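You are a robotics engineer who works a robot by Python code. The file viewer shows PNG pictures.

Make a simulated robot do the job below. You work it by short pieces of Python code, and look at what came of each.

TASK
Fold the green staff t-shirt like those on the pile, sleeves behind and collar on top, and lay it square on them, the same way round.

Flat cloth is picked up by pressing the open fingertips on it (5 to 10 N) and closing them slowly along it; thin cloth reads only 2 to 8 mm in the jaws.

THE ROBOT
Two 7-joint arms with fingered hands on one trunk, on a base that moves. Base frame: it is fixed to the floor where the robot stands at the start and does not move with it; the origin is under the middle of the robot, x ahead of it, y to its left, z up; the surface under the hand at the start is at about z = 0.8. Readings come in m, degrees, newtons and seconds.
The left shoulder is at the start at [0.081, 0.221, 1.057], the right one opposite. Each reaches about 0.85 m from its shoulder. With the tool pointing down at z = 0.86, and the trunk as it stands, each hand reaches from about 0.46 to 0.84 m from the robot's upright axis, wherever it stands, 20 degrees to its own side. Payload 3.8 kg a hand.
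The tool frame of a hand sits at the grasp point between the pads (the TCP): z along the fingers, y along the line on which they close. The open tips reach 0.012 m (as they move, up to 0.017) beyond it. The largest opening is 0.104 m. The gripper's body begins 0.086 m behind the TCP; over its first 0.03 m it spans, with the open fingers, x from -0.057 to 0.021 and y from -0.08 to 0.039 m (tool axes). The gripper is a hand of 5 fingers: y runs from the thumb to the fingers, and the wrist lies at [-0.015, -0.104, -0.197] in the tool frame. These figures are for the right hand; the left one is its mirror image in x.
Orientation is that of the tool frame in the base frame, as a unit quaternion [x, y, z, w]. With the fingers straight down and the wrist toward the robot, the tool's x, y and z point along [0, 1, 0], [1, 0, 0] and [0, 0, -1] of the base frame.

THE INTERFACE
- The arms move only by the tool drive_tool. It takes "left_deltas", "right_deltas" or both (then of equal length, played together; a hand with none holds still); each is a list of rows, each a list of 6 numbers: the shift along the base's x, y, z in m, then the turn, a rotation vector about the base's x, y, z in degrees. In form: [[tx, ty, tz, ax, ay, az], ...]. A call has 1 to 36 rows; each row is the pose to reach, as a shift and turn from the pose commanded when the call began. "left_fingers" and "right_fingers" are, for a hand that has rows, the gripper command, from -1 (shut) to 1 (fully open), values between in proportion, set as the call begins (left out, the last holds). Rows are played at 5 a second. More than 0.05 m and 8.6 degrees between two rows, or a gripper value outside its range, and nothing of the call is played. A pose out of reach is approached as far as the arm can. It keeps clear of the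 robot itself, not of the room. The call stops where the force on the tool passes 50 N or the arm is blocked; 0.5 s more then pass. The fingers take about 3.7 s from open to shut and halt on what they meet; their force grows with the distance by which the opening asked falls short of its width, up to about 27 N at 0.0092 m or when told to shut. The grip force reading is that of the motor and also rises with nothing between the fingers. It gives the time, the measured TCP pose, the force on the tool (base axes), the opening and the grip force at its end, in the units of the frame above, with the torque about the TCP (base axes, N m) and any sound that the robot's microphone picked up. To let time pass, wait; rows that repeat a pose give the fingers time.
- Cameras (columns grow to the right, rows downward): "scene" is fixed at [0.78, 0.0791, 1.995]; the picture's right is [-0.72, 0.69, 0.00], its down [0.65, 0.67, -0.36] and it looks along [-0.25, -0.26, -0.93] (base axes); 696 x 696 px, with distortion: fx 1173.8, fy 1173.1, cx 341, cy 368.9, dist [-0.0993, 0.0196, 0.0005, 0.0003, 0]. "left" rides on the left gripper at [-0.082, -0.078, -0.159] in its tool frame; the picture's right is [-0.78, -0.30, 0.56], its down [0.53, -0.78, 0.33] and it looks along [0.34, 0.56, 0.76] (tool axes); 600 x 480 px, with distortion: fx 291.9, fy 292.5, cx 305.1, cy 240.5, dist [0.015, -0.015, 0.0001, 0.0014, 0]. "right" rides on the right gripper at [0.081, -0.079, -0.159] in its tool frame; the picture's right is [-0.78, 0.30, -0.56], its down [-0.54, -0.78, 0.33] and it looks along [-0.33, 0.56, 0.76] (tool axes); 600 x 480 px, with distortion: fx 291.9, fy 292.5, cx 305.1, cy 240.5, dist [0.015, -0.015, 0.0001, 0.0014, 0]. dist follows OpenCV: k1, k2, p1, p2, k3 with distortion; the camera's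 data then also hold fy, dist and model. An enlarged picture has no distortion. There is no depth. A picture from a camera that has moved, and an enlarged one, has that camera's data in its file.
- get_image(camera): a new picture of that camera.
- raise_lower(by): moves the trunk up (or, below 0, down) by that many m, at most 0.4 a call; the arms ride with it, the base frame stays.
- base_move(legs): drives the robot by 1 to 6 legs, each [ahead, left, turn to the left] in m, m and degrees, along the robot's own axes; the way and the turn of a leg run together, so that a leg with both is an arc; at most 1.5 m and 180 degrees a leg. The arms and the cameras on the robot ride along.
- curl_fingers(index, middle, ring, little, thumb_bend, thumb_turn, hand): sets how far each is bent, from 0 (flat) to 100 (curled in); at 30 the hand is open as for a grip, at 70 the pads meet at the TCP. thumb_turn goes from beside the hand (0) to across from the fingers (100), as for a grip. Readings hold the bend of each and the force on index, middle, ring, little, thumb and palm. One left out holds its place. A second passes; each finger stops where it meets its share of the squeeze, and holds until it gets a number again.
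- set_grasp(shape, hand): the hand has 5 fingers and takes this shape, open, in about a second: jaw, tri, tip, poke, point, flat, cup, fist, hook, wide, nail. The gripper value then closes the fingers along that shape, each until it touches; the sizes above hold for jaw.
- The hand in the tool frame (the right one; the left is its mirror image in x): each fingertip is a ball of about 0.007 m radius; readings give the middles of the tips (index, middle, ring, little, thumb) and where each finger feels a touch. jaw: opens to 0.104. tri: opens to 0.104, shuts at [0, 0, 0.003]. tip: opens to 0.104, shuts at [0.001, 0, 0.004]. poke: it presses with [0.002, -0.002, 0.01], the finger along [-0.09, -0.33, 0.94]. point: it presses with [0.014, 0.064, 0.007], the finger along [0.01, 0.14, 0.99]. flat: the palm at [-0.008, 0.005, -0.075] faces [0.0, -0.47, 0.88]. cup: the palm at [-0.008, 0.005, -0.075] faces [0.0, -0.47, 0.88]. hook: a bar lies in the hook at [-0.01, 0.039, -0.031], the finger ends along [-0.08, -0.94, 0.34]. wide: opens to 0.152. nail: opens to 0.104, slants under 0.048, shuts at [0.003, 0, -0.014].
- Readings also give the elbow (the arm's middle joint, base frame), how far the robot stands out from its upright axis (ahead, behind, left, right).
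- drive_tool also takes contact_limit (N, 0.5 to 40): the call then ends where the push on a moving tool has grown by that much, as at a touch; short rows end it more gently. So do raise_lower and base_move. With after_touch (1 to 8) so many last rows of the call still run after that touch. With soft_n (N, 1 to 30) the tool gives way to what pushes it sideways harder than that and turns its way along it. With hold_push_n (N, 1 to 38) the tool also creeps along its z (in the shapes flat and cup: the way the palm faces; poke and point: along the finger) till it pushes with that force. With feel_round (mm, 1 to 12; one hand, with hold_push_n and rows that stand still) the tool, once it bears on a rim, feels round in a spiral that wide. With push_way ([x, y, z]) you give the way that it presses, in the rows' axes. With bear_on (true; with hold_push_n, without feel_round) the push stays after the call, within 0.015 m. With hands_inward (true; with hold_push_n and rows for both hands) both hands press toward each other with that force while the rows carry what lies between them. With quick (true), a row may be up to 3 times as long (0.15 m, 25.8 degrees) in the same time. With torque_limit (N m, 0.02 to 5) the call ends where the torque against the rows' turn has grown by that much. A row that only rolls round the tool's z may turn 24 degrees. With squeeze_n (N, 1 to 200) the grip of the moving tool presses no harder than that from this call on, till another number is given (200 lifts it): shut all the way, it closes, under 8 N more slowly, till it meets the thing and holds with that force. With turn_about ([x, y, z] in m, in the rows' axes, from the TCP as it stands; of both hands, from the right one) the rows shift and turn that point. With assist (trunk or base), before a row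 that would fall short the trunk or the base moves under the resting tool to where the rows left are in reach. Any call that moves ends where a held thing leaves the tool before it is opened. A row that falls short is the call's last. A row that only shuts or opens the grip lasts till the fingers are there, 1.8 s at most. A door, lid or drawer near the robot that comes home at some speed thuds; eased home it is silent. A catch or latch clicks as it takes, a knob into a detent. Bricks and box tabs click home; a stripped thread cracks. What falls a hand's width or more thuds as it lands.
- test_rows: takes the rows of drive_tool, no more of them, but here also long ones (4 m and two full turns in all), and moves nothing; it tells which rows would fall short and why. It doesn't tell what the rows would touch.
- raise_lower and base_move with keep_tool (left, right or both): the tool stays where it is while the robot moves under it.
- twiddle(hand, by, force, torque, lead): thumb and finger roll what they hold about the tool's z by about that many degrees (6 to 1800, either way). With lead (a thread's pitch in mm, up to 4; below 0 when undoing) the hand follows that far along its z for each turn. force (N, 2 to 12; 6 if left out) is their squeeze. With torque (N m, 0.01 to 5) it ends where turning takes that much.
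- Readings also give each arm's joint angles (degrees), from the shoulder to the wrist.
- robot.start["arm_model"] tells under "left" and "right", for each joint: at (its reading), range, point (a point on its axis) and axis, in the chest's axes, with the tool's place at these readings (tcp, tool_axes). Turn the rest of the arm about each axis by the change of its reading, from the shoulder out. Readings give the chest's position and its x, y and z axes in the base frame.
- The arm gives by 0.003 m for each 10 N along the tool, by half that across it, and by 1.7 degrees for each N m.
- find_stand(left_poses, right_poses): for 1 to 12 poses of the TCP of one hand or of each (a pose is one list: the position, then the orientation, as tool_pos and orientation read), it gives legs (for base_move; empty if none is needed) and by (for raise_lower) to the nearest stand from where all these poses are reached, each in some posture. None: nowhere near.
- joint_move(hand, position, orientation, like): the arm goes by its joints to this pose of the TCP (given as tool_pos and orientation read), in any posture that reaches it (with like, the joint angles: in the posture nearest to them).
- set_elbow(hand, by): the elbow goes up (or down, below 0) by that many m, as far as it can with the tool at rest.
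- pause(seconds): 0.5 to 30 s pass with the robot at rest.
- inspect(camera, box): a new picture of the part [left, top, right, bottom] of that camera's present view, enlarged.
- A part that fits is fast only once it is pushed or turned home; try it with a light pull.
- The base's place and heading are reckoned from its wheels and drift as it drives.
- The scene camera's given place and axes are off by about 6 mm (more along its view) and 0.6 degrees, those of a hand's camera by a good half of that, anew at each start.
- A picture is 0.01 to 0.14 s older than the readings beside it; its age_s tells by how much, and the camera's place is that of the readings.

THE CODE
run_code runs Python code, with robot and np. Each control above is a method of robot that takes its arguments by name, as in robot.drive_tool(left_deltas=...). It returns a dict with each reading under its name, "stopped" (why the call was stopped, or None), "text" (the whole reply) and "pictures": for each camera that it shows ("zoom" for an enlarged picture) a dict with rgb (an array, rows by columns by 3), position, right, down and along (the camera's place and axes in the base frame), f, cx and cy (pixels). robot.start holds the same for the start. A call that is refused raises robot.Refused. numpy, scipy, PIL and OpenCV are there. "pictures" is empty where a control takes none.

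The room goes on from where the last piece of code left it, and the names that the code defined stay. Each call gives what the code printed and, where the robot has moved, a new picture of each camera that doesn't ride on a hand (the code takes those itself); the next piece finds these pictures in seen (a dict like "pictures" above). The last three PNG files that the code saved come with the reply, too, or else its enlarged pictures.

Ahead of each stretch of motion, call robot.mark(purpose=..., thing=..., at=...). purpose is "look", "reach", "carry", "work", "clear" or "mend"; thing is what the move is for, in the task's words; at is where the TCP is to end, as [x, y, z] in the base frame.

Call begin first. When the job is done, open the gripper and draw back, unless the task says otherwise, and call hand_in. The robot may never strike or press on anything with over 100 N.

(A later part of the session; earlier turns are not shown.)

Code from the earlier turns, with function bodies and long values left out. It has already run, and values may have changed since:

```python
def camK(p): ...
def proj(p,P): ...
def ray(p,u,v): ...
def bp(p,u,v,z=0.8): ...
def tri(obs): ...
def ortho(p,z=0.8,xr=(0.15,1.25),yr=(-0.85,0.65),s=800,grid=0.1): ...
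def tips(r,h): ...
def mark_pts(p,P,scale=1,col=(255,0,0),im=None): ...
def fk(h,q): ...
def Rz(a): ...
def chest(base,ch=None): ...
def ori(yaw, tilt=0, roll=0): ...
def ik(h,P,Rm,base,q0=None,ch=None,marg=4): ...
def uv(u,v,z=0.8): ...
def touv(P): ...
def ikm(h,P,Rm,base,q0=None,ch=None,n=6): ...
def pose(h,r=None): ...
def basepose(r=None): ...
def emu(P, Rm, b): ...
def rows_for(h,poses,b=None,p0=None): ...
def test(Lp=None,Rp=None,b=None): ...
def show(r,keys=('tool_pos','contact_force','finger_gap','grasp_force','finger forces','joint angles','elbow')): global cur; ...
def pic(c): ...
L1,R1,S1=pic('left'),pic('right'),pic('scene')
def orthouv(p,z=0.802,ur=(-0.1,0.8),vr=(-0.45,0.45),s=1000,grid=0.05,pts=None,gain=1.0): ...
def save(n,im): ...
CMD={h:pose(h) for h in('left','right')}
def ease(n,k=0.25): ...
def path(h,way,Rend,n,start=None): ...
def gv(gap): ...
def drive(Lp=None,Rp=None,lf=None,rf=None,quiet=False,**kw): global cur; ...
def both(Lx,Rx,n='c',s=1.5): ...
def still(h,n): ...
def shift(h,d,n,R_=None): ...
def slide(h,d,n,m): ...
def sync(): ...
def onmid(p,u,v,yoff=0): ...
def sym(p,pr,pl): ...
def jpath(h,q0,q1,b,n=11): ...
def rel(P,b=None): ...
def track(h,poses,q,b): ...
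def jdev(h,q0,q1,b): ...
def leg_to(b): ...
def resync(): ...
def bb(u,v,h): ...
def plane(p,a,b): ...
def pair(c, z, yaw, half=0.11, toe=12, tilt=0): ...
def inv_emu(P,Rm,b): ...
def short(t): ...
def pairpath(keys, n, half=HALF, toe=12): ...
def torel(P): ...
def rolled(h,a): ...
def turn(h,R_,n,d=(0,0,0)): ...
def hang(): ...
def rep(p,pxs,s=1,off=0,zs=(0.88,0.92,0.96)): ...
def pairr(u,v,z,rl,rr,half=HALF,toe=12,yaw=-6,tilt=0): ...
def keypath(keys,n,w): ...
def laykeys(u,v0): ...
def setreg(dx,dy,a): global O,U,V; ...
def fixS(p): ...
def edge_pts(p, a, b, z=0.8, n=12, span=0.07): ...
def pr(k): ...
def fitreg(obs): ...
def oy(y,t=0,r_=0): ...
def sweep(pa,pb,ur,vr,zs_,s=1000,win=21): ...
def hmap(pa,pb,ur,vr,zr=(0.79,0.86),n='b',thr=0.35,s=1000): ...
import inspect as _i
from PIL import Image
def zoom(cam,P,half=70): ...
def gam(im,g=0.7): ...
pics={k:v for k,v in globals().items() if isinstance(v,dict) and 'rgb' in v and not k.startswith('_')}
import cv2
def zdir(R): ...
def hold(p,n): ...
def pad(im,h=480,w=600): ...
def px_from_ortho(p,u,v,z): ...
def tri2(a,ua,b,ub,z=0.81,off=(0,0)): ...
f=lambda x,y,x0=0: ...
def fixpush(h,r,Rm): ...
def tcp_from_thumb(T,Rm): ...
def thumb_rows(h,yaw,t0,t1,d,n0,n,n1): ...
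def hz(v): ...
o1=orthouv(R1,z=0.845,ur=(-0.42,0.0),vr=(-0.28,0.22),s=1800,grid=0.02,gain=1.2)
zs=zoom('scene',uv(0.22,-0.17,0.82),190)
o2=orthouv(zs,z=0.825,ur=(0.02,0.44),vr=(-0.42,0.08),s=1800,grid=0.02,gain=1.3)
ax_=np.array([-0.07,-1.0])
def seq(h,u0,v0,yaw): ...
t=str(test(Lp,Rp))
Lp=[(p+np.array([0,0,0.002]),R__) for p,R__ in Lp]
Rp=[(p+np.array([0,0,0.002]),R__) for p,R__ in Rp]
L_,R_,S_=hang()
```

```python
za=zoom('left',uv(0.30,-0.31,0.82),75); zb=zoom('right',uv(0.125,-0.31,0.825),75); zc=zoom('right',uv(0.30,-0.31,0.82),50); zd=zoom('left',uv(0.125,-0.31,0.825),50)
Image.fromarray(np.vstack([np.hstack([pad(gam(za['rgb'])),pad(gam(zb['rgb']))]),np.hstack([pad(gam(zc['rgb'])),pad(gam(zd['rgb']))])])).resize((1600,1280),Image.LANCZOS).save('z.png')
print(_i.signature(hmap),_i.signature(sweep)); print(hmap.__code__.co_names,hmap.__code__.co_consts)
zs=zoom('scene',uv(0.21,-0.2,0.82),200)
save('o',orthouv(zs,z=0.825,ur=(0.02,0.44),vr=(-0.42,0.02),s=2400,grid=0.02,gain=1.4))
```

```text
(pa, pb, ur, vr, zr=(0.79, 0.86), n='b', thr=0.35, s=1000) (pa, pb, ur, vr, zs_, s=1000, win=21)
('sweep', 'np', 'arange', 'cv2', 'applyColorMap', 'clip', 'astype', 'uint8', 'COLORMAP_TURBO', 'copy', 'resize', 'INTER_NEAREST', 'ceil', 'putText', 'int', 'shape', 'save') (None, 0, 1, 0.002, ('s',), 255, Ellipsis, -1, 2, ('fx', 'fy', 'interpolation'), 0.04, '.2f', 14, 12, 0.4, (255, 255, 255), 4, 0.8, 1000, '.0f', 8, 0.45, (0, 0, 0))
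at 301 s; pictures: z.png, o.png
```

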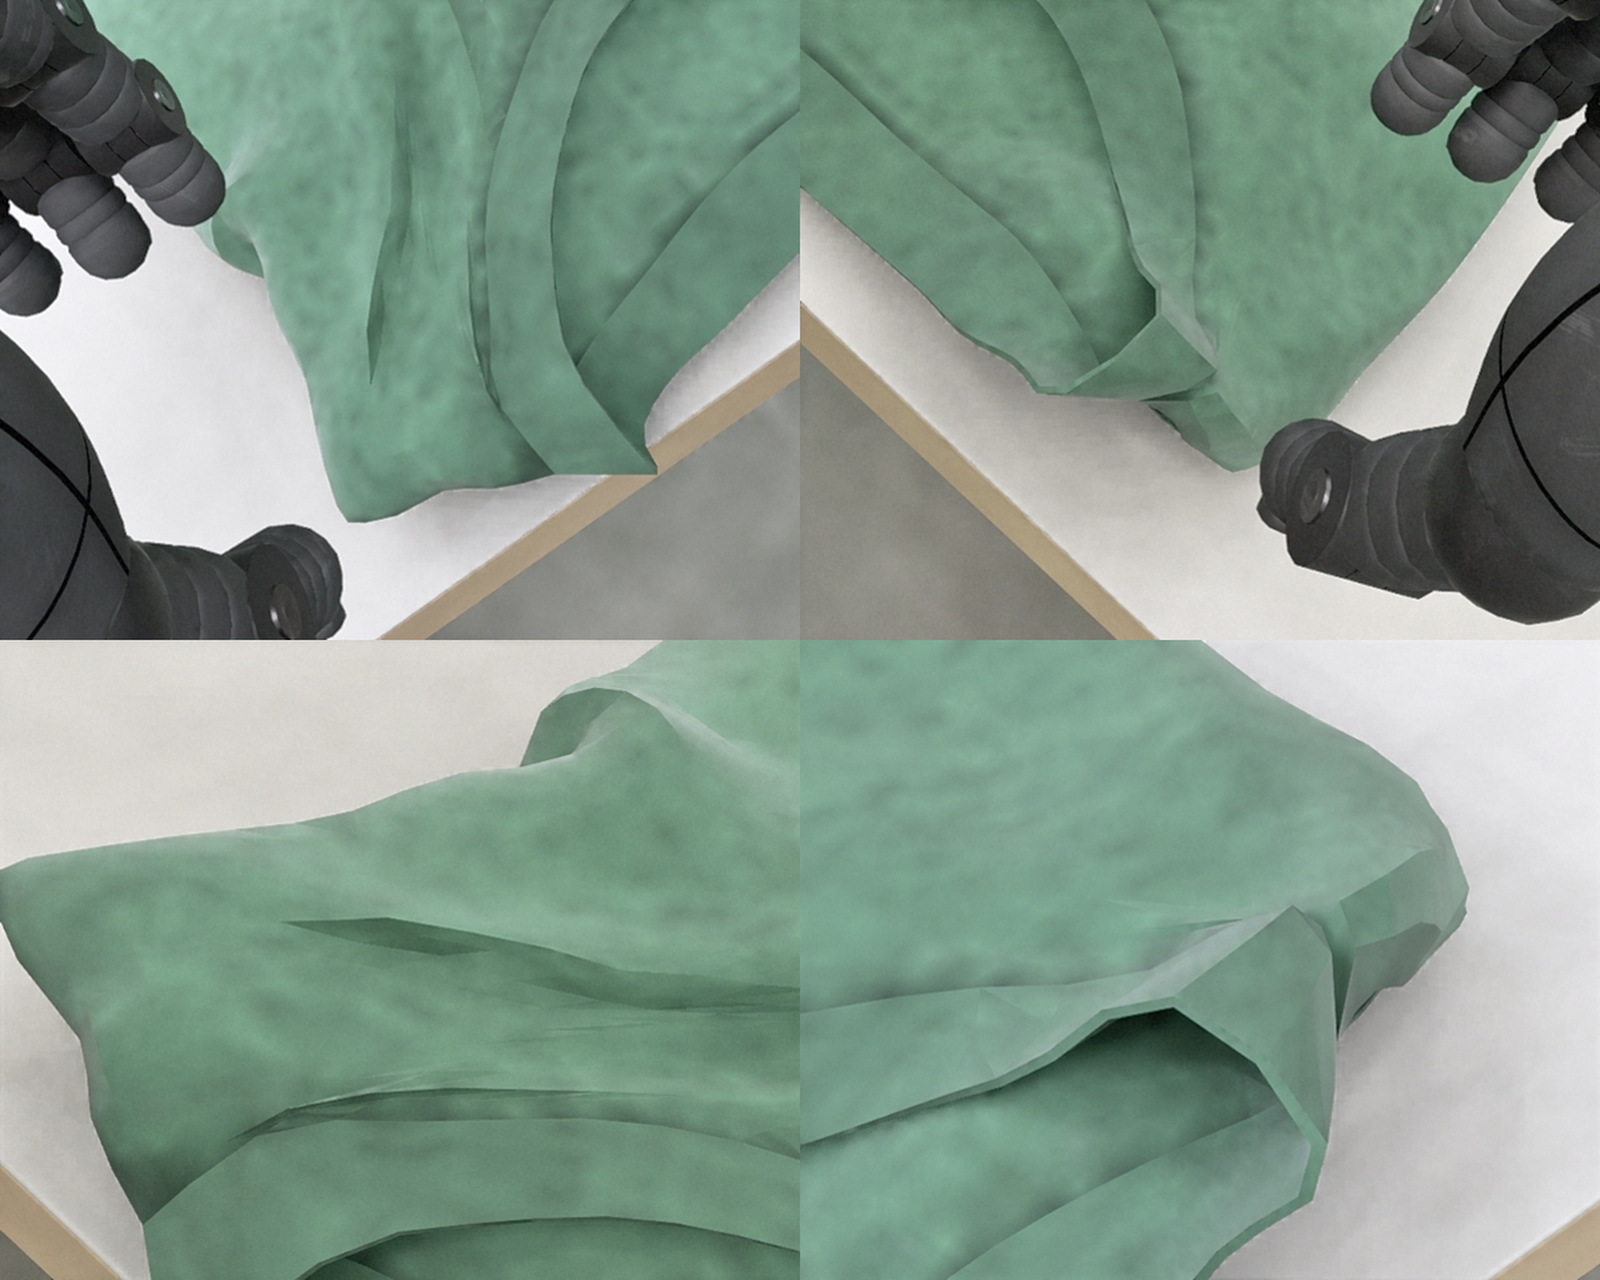

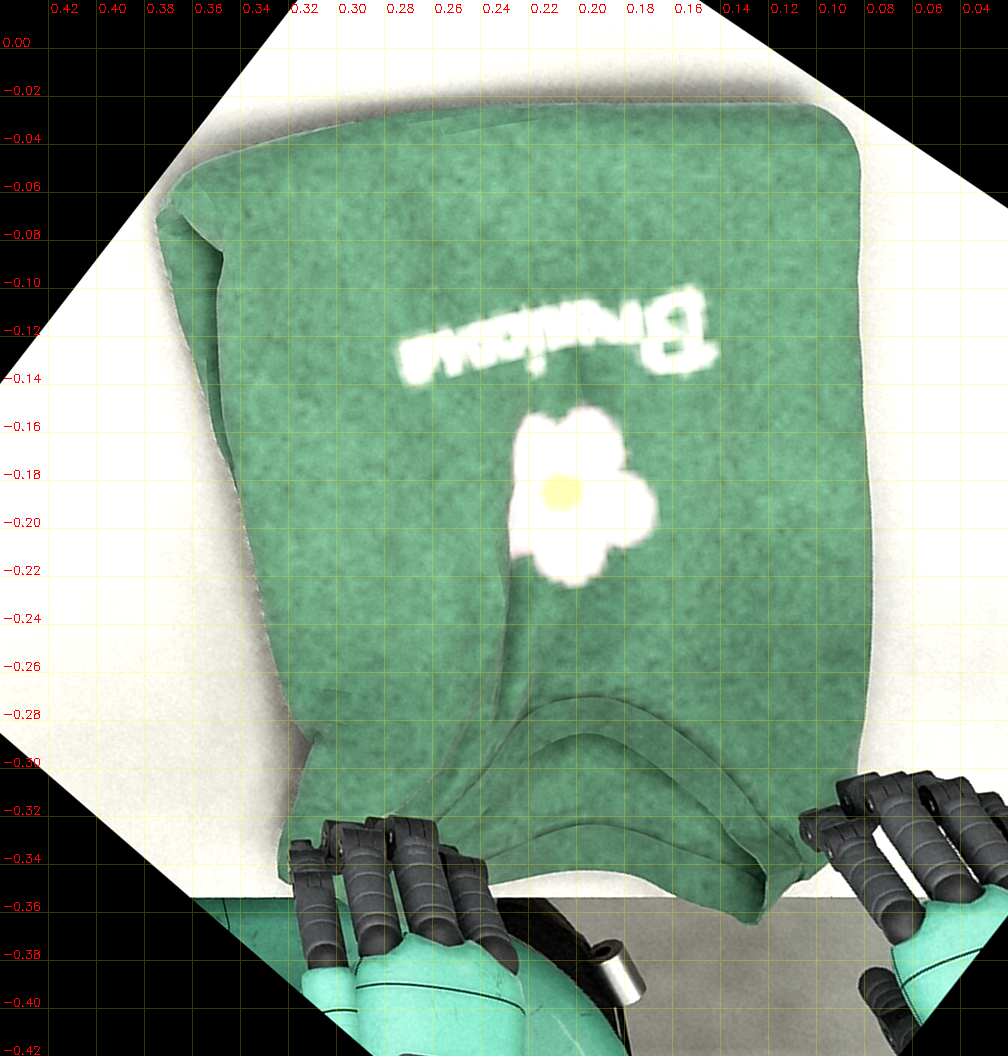

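```python
zL=zoom('left',uv(0.22,-0.2,0.82),170); zR=zoom('right',uv(0.22,-0.2,0.82),170)
H=hmap(zL,zR,(0.04,0.42),(-0.39,0.01),zr=(0.795,0.87),n='b')
```

```text
at 301 s; pictures: b.png
```

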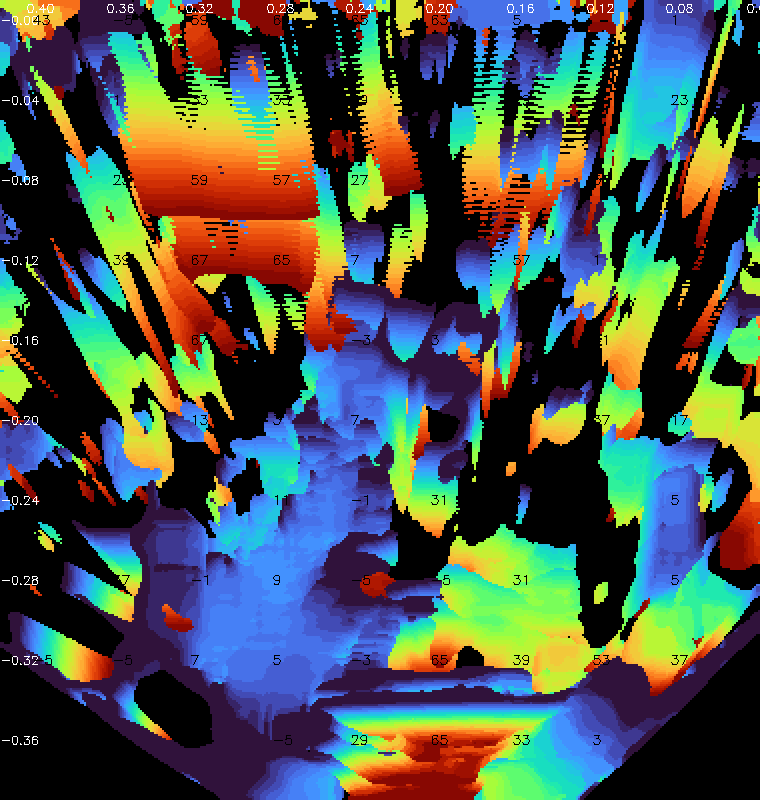

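```python
YL,YR=-21,10   # toe-in about the square yaw
def PR2(uc,vc,z,tilt,half=0.085,rot=0,roll=0):
    c,s=np.cos(np.radians(rot)),np.sin(np.radians(rot))
    return (uv(uc+half*c,vc-half*s,z),oy(YL+rot,tilt,-roll)),(uv(uc-half*c,vc+half*s,z),oy(YR+rot,tilt,roll))
def keyrows(keys,ns):
    Ls,Rs=[],[]
    from scipy.interpolate import CubicSpline
    K=np.array(keys,float); s=np.r_[0,np.cumsum(ns)]; cs=CubicSpline(s,K,bc_type='natural')
    for i in range(1,s[-1]+1):
        a,b=PR2(*cs(i)); Ls.append(a); Rs.append(b)
    return Ls,Rs
a,b=PR2(0.206,-0.322,0.82,12); print('pinch',str(test([a],[b]))[:300])
for tl in (25,35,45):
    Ls,Rs=keyrows([(0.206,-0.31,0.82,24),(0.207,-0.27,0.92,25),(0.212,-0.16,1.07,(25+tl)/2),(0.215,-0.06,1.215,tl)],[5,7,7])
    print('lift',tl,str(test(Ls,Rs))[:300])
for bu,bv in [(-0.15,-0.655),(-0.18,-0.67),(-0.215,-0.68)]:
  for tl in (35,45):
    Ls,Rs=keyrows([(-0.217,0.10,1.215,tl),(-0.217,0.138,1.215,tl),(-0.217,0.138,1.165,tl),(-0.217,-0.02,1.01,tl),(-0.217,-0.165,0.875,35)],[2,2,7,7])
    print(bu,bv,tl,str(test(Ls,Rs,bb(bu,bv,-5.2)))[:300])
```

```text
pinch every row is in reach
lift 25 every row is in reach
lift 35 every row is in reach
lift 45 every row is in reach
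-0.15 -0.655 35 right hand would fall short: row 17, 18 (row 17: joint 4 at its end (1 is at the shoulder); short by 0.007 m and 0.0 degrees; the last pose is in reach with the trunk moved by 0.05 m; with assist the robot looks for a place from which the rows are in reach)
-0.15 -0.655 45 right hand would fall short: row 17, 18 (row 17: joint 4 at its end (1 is at the shoulder); short by 0.01 m and 1.0 degrees; the last pose is in reach with the trunk moved by 0.05 m; with assist the robot looks for a place from which the rows are in reach)
-0.18 -0.67 35 every row is in reach
-0.18 -0.67 45 every row is in reach
-0.215 -0.68 35 every row is in reach
-0.215 -0.68 45 every row is in reach
at 301 s; pictures: scene
```

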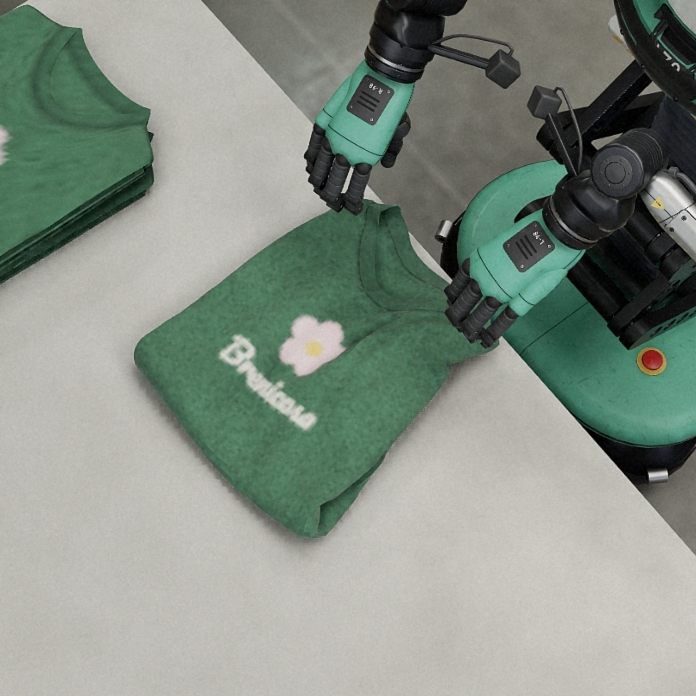

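```python
Rl,Rr=oy(YL,13),oy(YR,15)
Lp=path('left',[uv(0.297,-0.327,0.865),uv(0.291,-0.324,0.833)],Rl,7); Rp=path('right',[uv(0.122,-0.32,0.87),uv(0.122,-0.32,0.84)],Rr,7)
t=str(test(Lp,Rp)); print(t); assert t.startswith('every')
robot.mark(purpose='reach',thing='folded green staff t-shirt',at=[float(x) for x in uv(0.291,-0.324,0.82)])
r=drive(Lp,Rp,lf=gv(0.052),rf=gv(0.052),quiet=True)
za=zoom('left',uv(0.291,-0.324,0.815),100); zb=zoom('right',uv(0.122,-0.32,0.82),100)
Image.fromarray(np.hstack([pad(gam(za['rgb'])),pad(gam(zb['rgb']))])).resize((1800,720),Image.LANCZOS).save('z.png')
def tipsuv(r,h): return [tuple(np.round([*touv(p),p[2]],4)) for p in tips(r,h)]
print(np.array(tipsuv(r,'left')),np.array(tipsuv(r,'right')),r['left_contact_force'],r['right_contact_force'])
L_,R_,S_=hang()
```

```text
every row is in reach
  NOTE ["left joints allow a turn about the tool's z of: [240.0, -90.0]", "right joints allow a turn about the tool's z of: [90.0, -240.0]"]
[[ 0.276  -0.294   0.8369]
 [ 0.292  -0.29    0.8375]
 [ 0.309  -0.285   0.8407]
 [ 0.323  -0.283   0.8528]
 [ 0.299  -0.356   0.822 ]] [[ 0.137  -0.291   0.8448]
 [ 0.121  -0.286   0.8459]
 [ 0.104  -0.283   0.8492]
 [ 0.089  -0.279   0.8616]
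 [ 0.113  -0.353   0.8295]] [-0.1, 0.1, 0.5] [0.2, -0.2, -0.1]
at 303 s; pictures: scene, z.png, c.png
```

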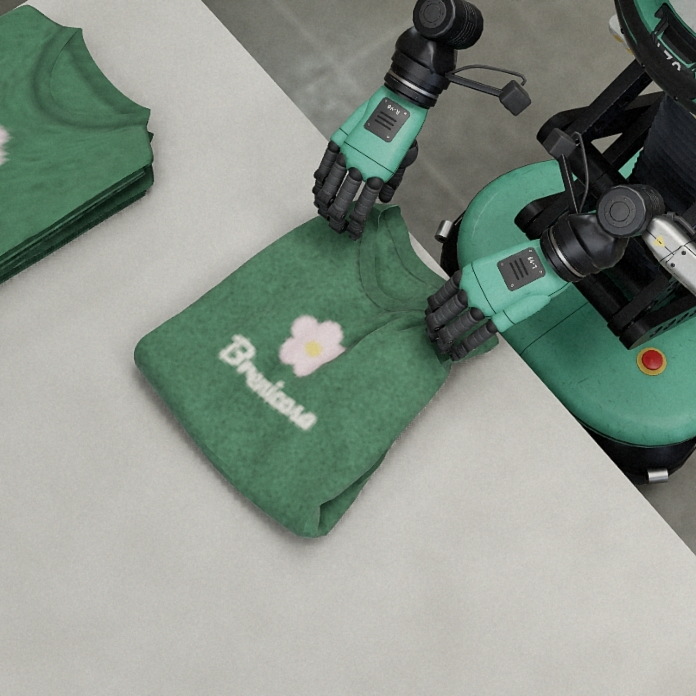

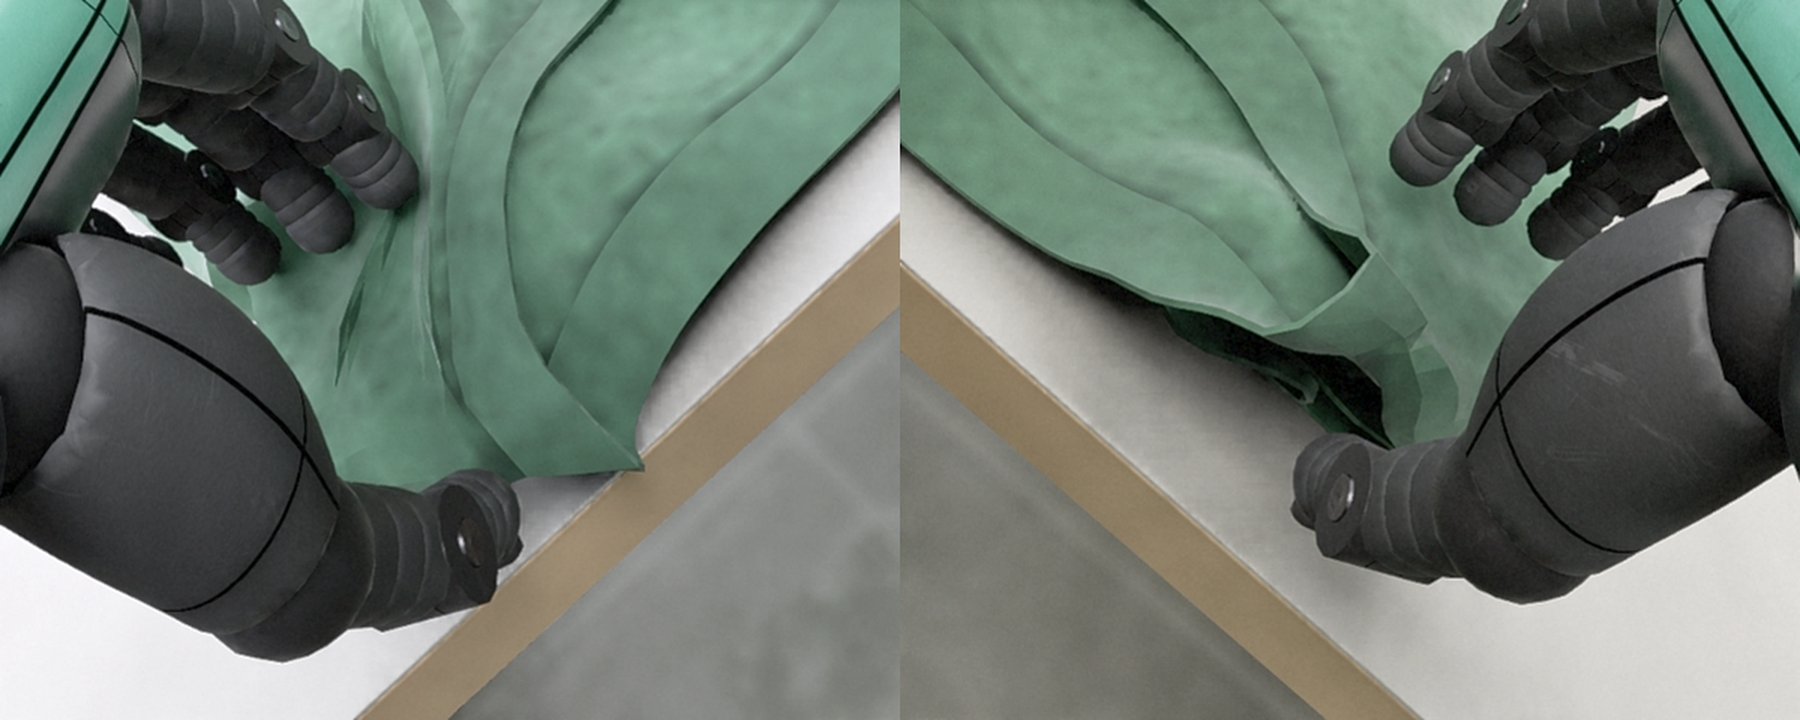

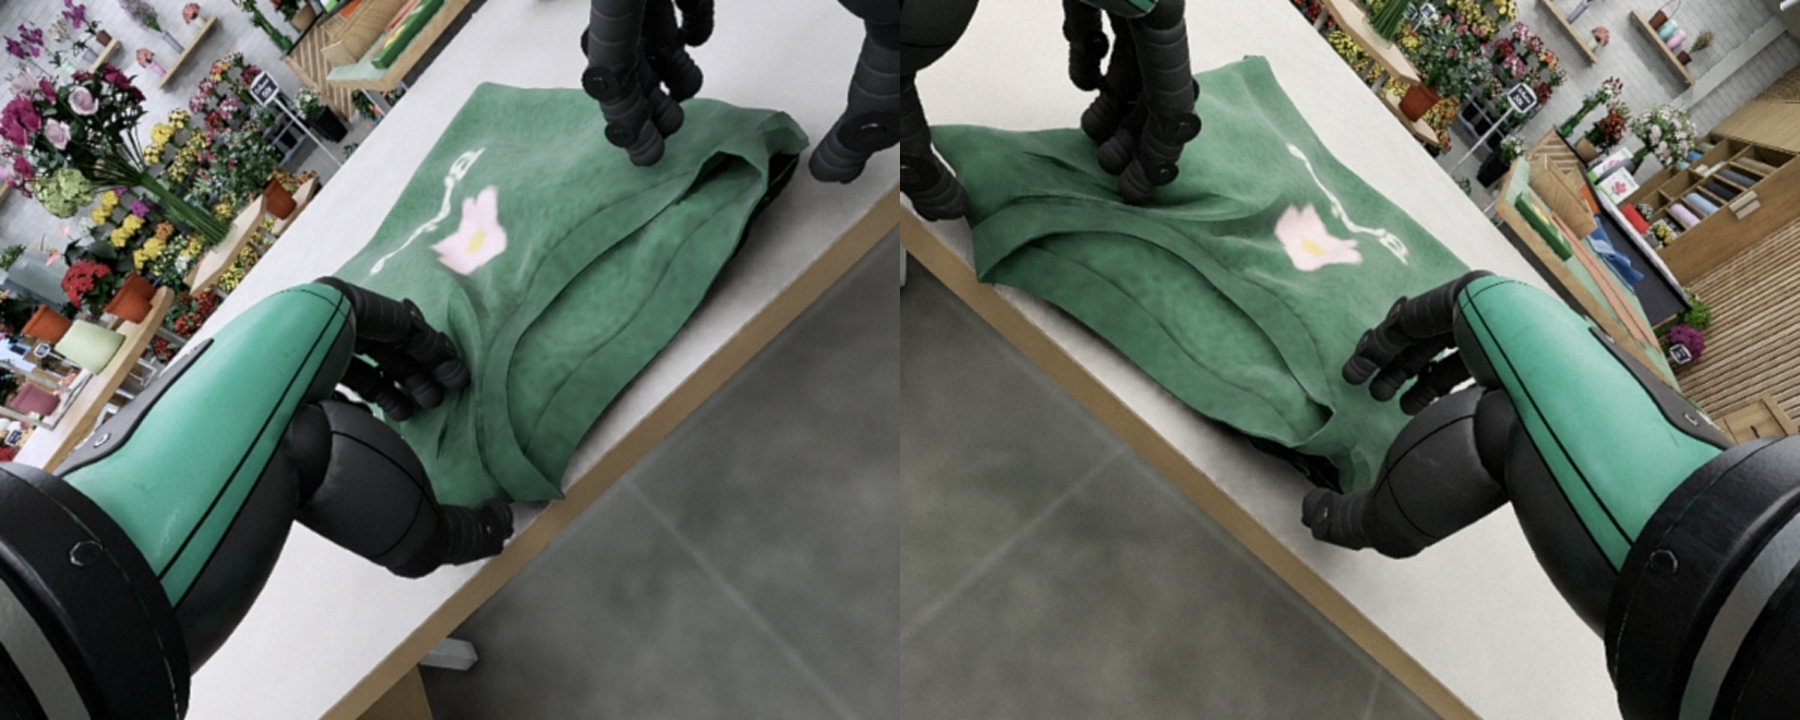

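```python
Lp=path('left',[uv(0.29,-0.3215,0.827)],Rl,2); Rp=path('right',[uv(0.123,-0.313,0.83)],Rr,2)
r=drive(Lp+hold(Lp[-1],6),Rp+hold(Rp[-1],6),hold_push_n=7,push_way=[0,0,-1],quiet=True); fixpush('left',r,Rl); fixpush('right',r,Rr)
print(np.array(tipsuv(r,'left')),np.array(tipsuv(r,'right')),r['left_contact_force'],r['right_contact_force'],r['left_finger forces'],r['right_finger forces'],r['left_finger_gap'],r['right_finger_gap'])
za=zoom('left',uv(0.291,-0.324,0.815),100); zb=zoom('right',uv(0.122,-0.32,0.82),100)
zc=zoom('right',uv(0.291,-0.324,0.815),70); zd=zoom('left',uv(0.122,-0.32,0.82),70)
Image.fromarray(np.vstack([np.hstack([pad(gam(za['rgb'],0.6)),pad(gam(zb['rgb'],0.6))]),np.hstack([pad(gam(zc['rgb'],0.6)),pad(gam(zd['rgb'],0.6))])])).resize((1600,1280),Image.LANCZOS).save('z.png')
```

```text
NOTE ["left joints allow a turn about the tool's z of: [240.0, -90.0]", "right joints allow a turn about the tool's z of: [100.0, -240.0]"]
[[ 0.275  -0.292   0.8218]
 [ 0.291  -0.289   0.8224]
 [ 0.308  -0.283   0.8256]
 [ 0.322  -0.282   0.8377]
 [ 0.298  -0.354   0.8069]] [[ 0.138  -0.285   0.8233]
 [ 0.122  -0.28    0.8244]
 [ 0.106  -0.276   0.8277]
 [ 0.09   -0.272   0.8401]
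 [ 0.114  -0.345   0.8083]] [0.0, -0.3, 5.1] [-0.4, -0.6, 6.3] [0.0, 0.0, 0.0, 0.1, 2.8, 0.0] [0.0, 0.1, 0.1, 0.0, 6.0, 0.0] 0.0525 0.0514
at 305 s; pictures: scene, z.png
```

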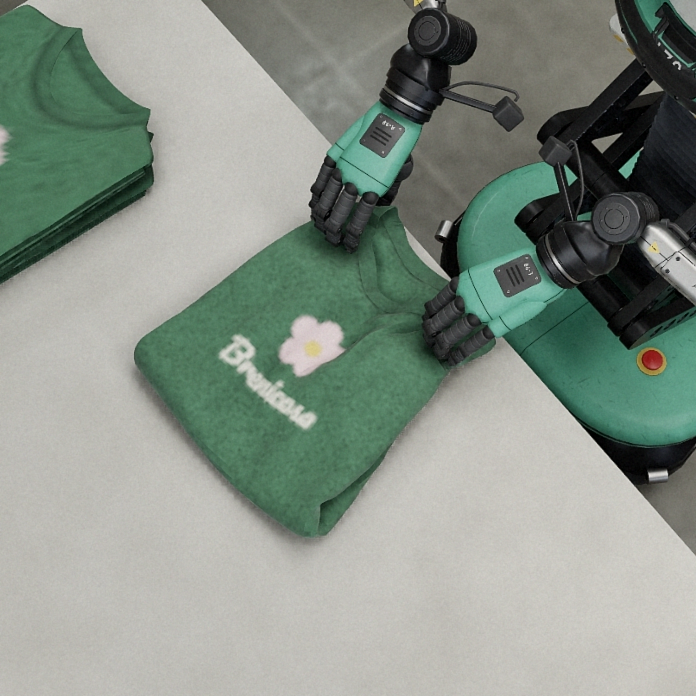

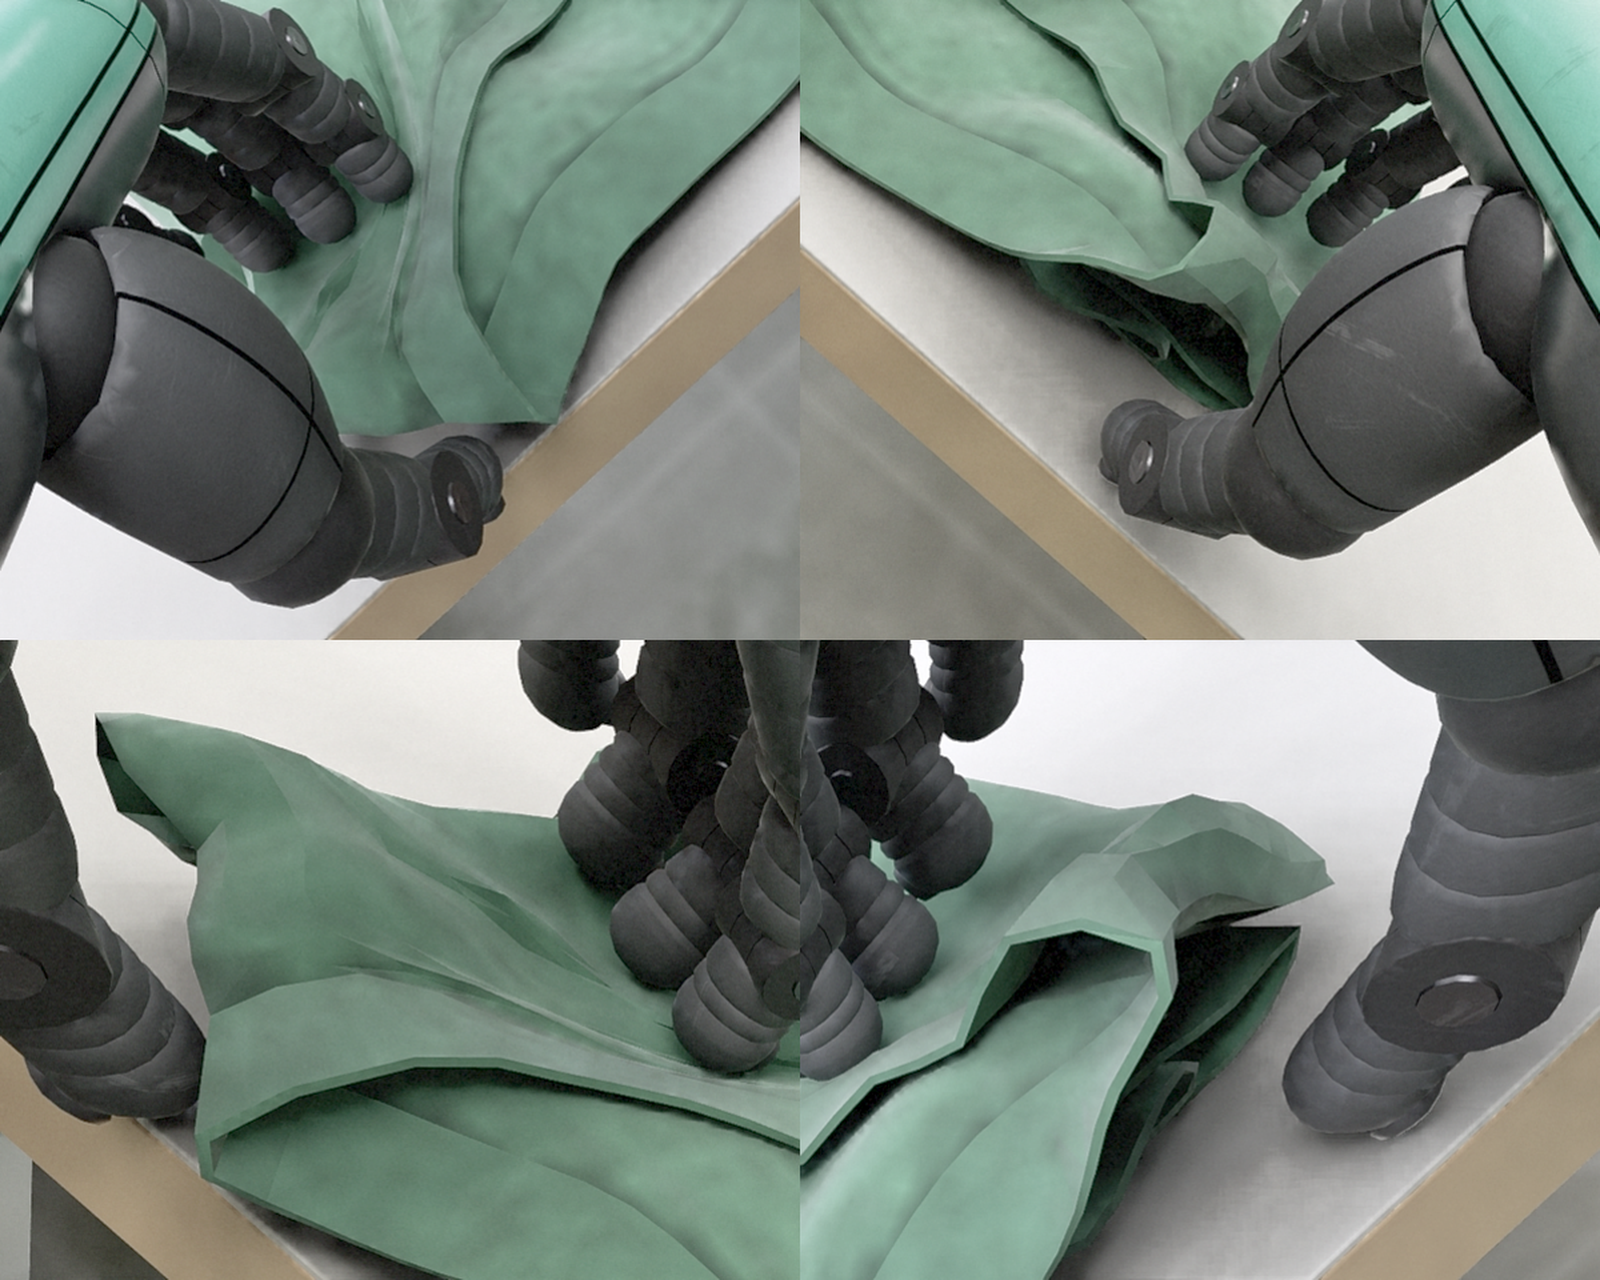

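```python
def scoop(h,yaw,tilts,g0,drift):
    R0=CMD[h][1]; P0=CMD[h][0]
    F0=P0+R0@np.array([0,g0/2+0.007,0.004]); out=[]
    n=len(tilts); gs=np.clip(g0-0.0056*np.clip(np.arange(1,n+1)-0.3,0,None),0.008,None)
    for k,(tl,g) in enumerate(zip(tilts,gs)):
        Rm=oy(yaw,tl); F=F0-hz(R0[:,1])*drift*min(1,(k+1)/8)
        out.append((F-Rm@np.array([0,g/2+0.007,0.004]),Rm))
    return out
Lp=scoop('left',YL,[13,14,15,16.5,18,19.5,21,22,23,23,23,23,23],0.052,0.004)
Rp=scoop('right',YR,[14.5,14.5,15,16,17.5,19,20.5,22,23,23,23,23,23],0.052,0.006)
t=str(test(Lp,Rp)); print(t); assert t.startswith('every')
r=drive(Lp,Rp,lf=-1,rf=-1,hold_push_n=7,push_way=[0,0,-1]); Rl,Rr=oy(YL,23),oy(YR,23); fixpush('left',r,Rl); fixpush('right',r,Rr)
GL,GR=np.array(touv(CMD['left'][0])),np.array(touv(CMD['right'][0])); print(GL,GR)
Lp=path('left',[uv(GL[0],GL[1]+0.003,0.845),uv(GL[0],GL[1]+0.015,0.89)],oy(YL,24),6); Rp=path('right',[uv(GR[0],GR[1]+0.003,0.845),uv(GR[0],GR[1]+0.015,0.89)],oy(YR,24),6)
t=str(test(Lp,Rp)); print(t); assert t.startswith('every')
robot.mark(purpose='carry',thing='folded green staff t-shirt',at=[float(x) for x in uv(-0.132,-0.165,0.875)])
r=drive(Lp,Rp)
L_,R_,S_=hang()
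za=zoom('left',np.array(r['left_tool_pos']),100); zb=zoom('right',np.array(r['right_tool_pos']),100)
zc=zoom('right',np.array(r['left_tool_pos'])-[0,0,0.015],70); zd=zoom('left',np.array(r['right_tool_pos'])-[0,0,0.015],70)
Image.fromarray(np.vstack([np.hstack([pad(gam(za['rgb'],0.6)),pad(gam(zb['rgb'],0.6))]),np.hstack([pad(gam(zc['rgb'],0.6)),pad(gam(zd['rgb'],0.6))])])).resize((1600,1280),Image.LANCZOS).save('z.png')
```

```text
every row is in reach
t 308.4 stopped None base [-0.1131, -0.2139, -5.2] chest [-0.0701, -0.2163, 1.0681]
left {'tool_pos': [0.3741, -0.1947, 0.82], 'contact_force': [2.1, 0.6, 8.2], 'finger_gap': 0.0, 'grasp_force': 27.4, 'finger forces': [0.0, 0.0, 0.1, 0.0, 0.1, 0.0], 'joint angles': [82.7, 54.8, -91.2, 138.8, 7.8, -71.0, 82.3], 'elbow': [0.186, 0.206, 0.987]}
   uv [ 0.285 -0.305]
right {'tool_pos': [0.3652, -0.3526, 0.8176], 'contact_force': [-0.4, -1.8, 6.8], 'finger_gap': 0.0, 'grasp_force': 27.3, 'finger forces': [0.0, 0.0, 0.0, 0.0, 0.1, 0.0], 'joint angles': [93.0, 63.5, -101.2, 139.9, 8.8, -61.6, 84.7], 'elbow': [0.0799, -0.7011, 1.022]}
   uv [ 0.127 -0.3  ]
  NOTE ["left joints allow a turn about the tool's z of: [60.0, -50.0]", "right joints allow a turn about the tool's z of: [90.0, -50.0]"]
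[ 0.285 -0.305] [ 0.127 -0.3  ]
every row is in reach
t 310.2 stopped None base [-0.1131, -0.2139, -5.2] chest [-0.0691, -0.2166, 1.0687]
left {'tool_pos': [0.3887, -0.1958, 0.8879], 'contact_force': [0.0, 0.0, -0.1], 'finger_gap': 0.0, 'grasp_force': 27.0, 'finger forces': [0.0, 0.1, 0.1, 0.1, 0.1, 0.1], 'joint angles': [90.6, 54.8, -84.1, 139.7, 22.2, -73.4, 77.2], 'elbow': [0.195, 0.2051, 1.017]}
   uv [ 0.285 -0.29 ]
right {'tool_pos': [0.3801, -0.3539, 0.8886], 'contact_force': [0.3, 0.0, -0.3], 'finger_gap': 0.0, 'grasp_force': 27.0, 'finger forces': [0.1, 0.1, 0.0, 0.0, 0.0, 0.0], 'joint angles': [100.8, 64.5, -93.5, 140.9, 25.3, -63.1, 77.3], 'elbow': [0.0802, -0.7031, 1.0479]}
   uv [ 0.127 -0.285]
  NOTE ["left joints allow a turn about the tool's z of: [240.0, -90.0]", "right joints allow a turn about the tool's z of: [100.0, -240.0]"]
at 310 s; pictures: scene, c.png, z.png
```

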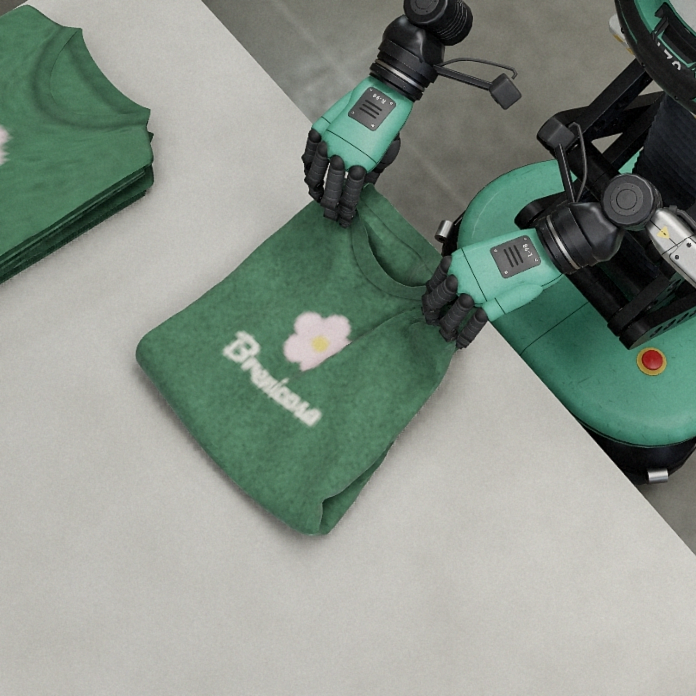

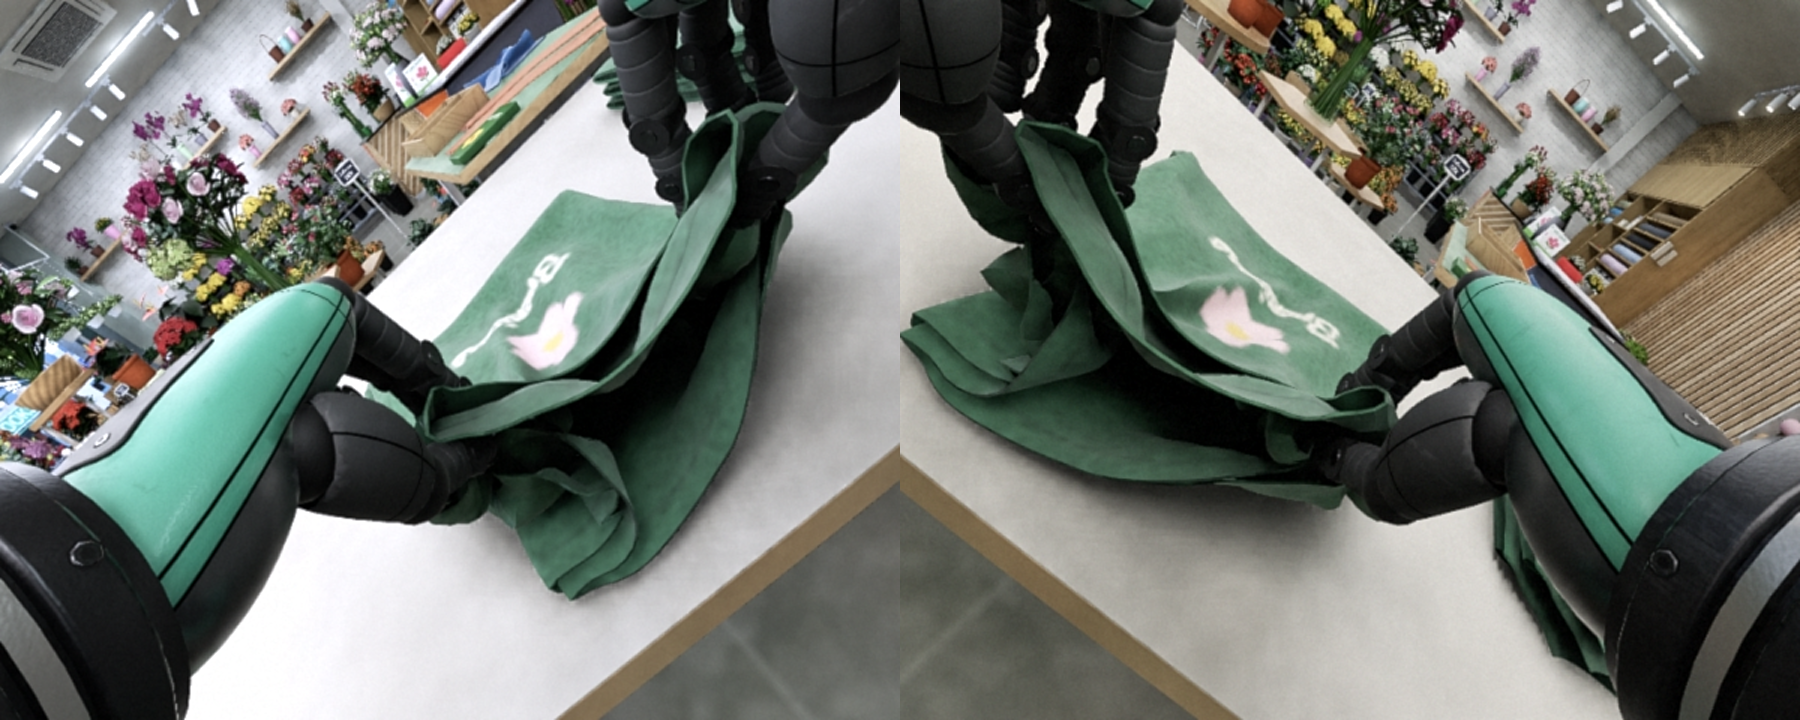

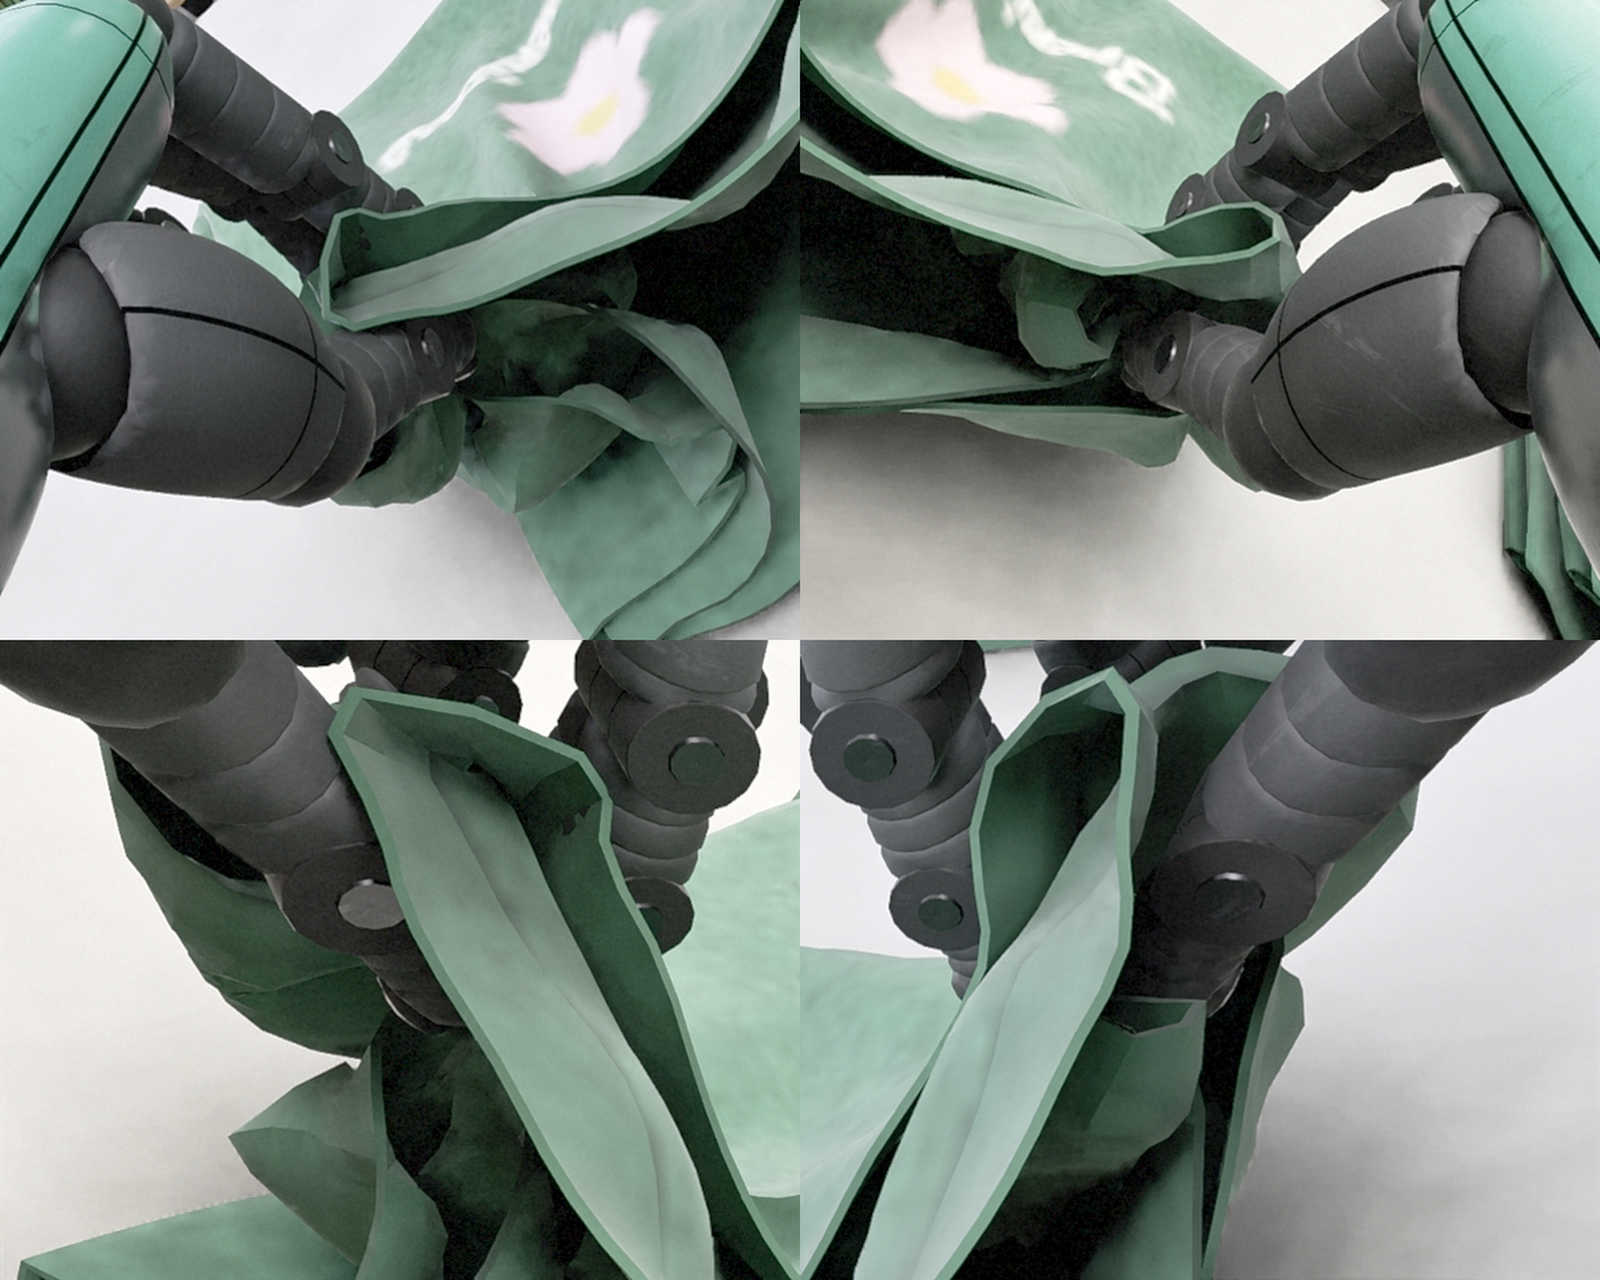

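```python
def tri_px(a,pa,b,pb):
    A0=np.array(a['position']);A1=np.array(bp(a,*pa,0.8)).ravel()[:3];B0=np.array(b['position']);B1=np.array(bp(b,*pb,0.8)).ravel()[:3]
    da=(A1-A0)/np.linalg.norm(A1-A0); db=(B1-B0)/np.linalg.norm(B1-B0)
    s=np.linalg.lstsq(np.c_[da,-db],B0-A0,rcond=None)[0]; P=A0+s[0]*da; Q=B0+s[1]*db; M=(P+Q)/2
    return np.round([*touv(M),M[2],np.linalg.norm(P-Q)],4)
print(tri_px(L_,(572/1.5,598/1.5),R_,(2/1.5,337/1.5)))
print(np.round(touv(bp(L_,572/1.5,598/1.5,0.805)),3))
# floor maps from stored pictures
tiles=[]
for k in ['L8','R8','L9','R9','La','p','S0','R1']:
    try:
        o=orthouv(pics[k],z=0.0,ur=(-0.9,1.1),vr=(-1.9,0.1),s=220,grid=0.25); o=np.array(o).copy(); cv2.putText(o,k,(5,430),0,0.8,(255,0,0),2); tiles.append(o)
    except Exception as e: print(k,e)
Image.fromarray(np.vstack([np.hstack(tiles[:4]),np.hstack(tiles[4:8])])).save('m.png')
print(touv(np.array([0,0,0])))
```

```text
[ 3.030e-01 -3.170e-01  7.921e-01  6.000e-04]
[ 0.299 -0.325]
[ 0.446 -0.695]
at 310 s; pictures: m.png
```

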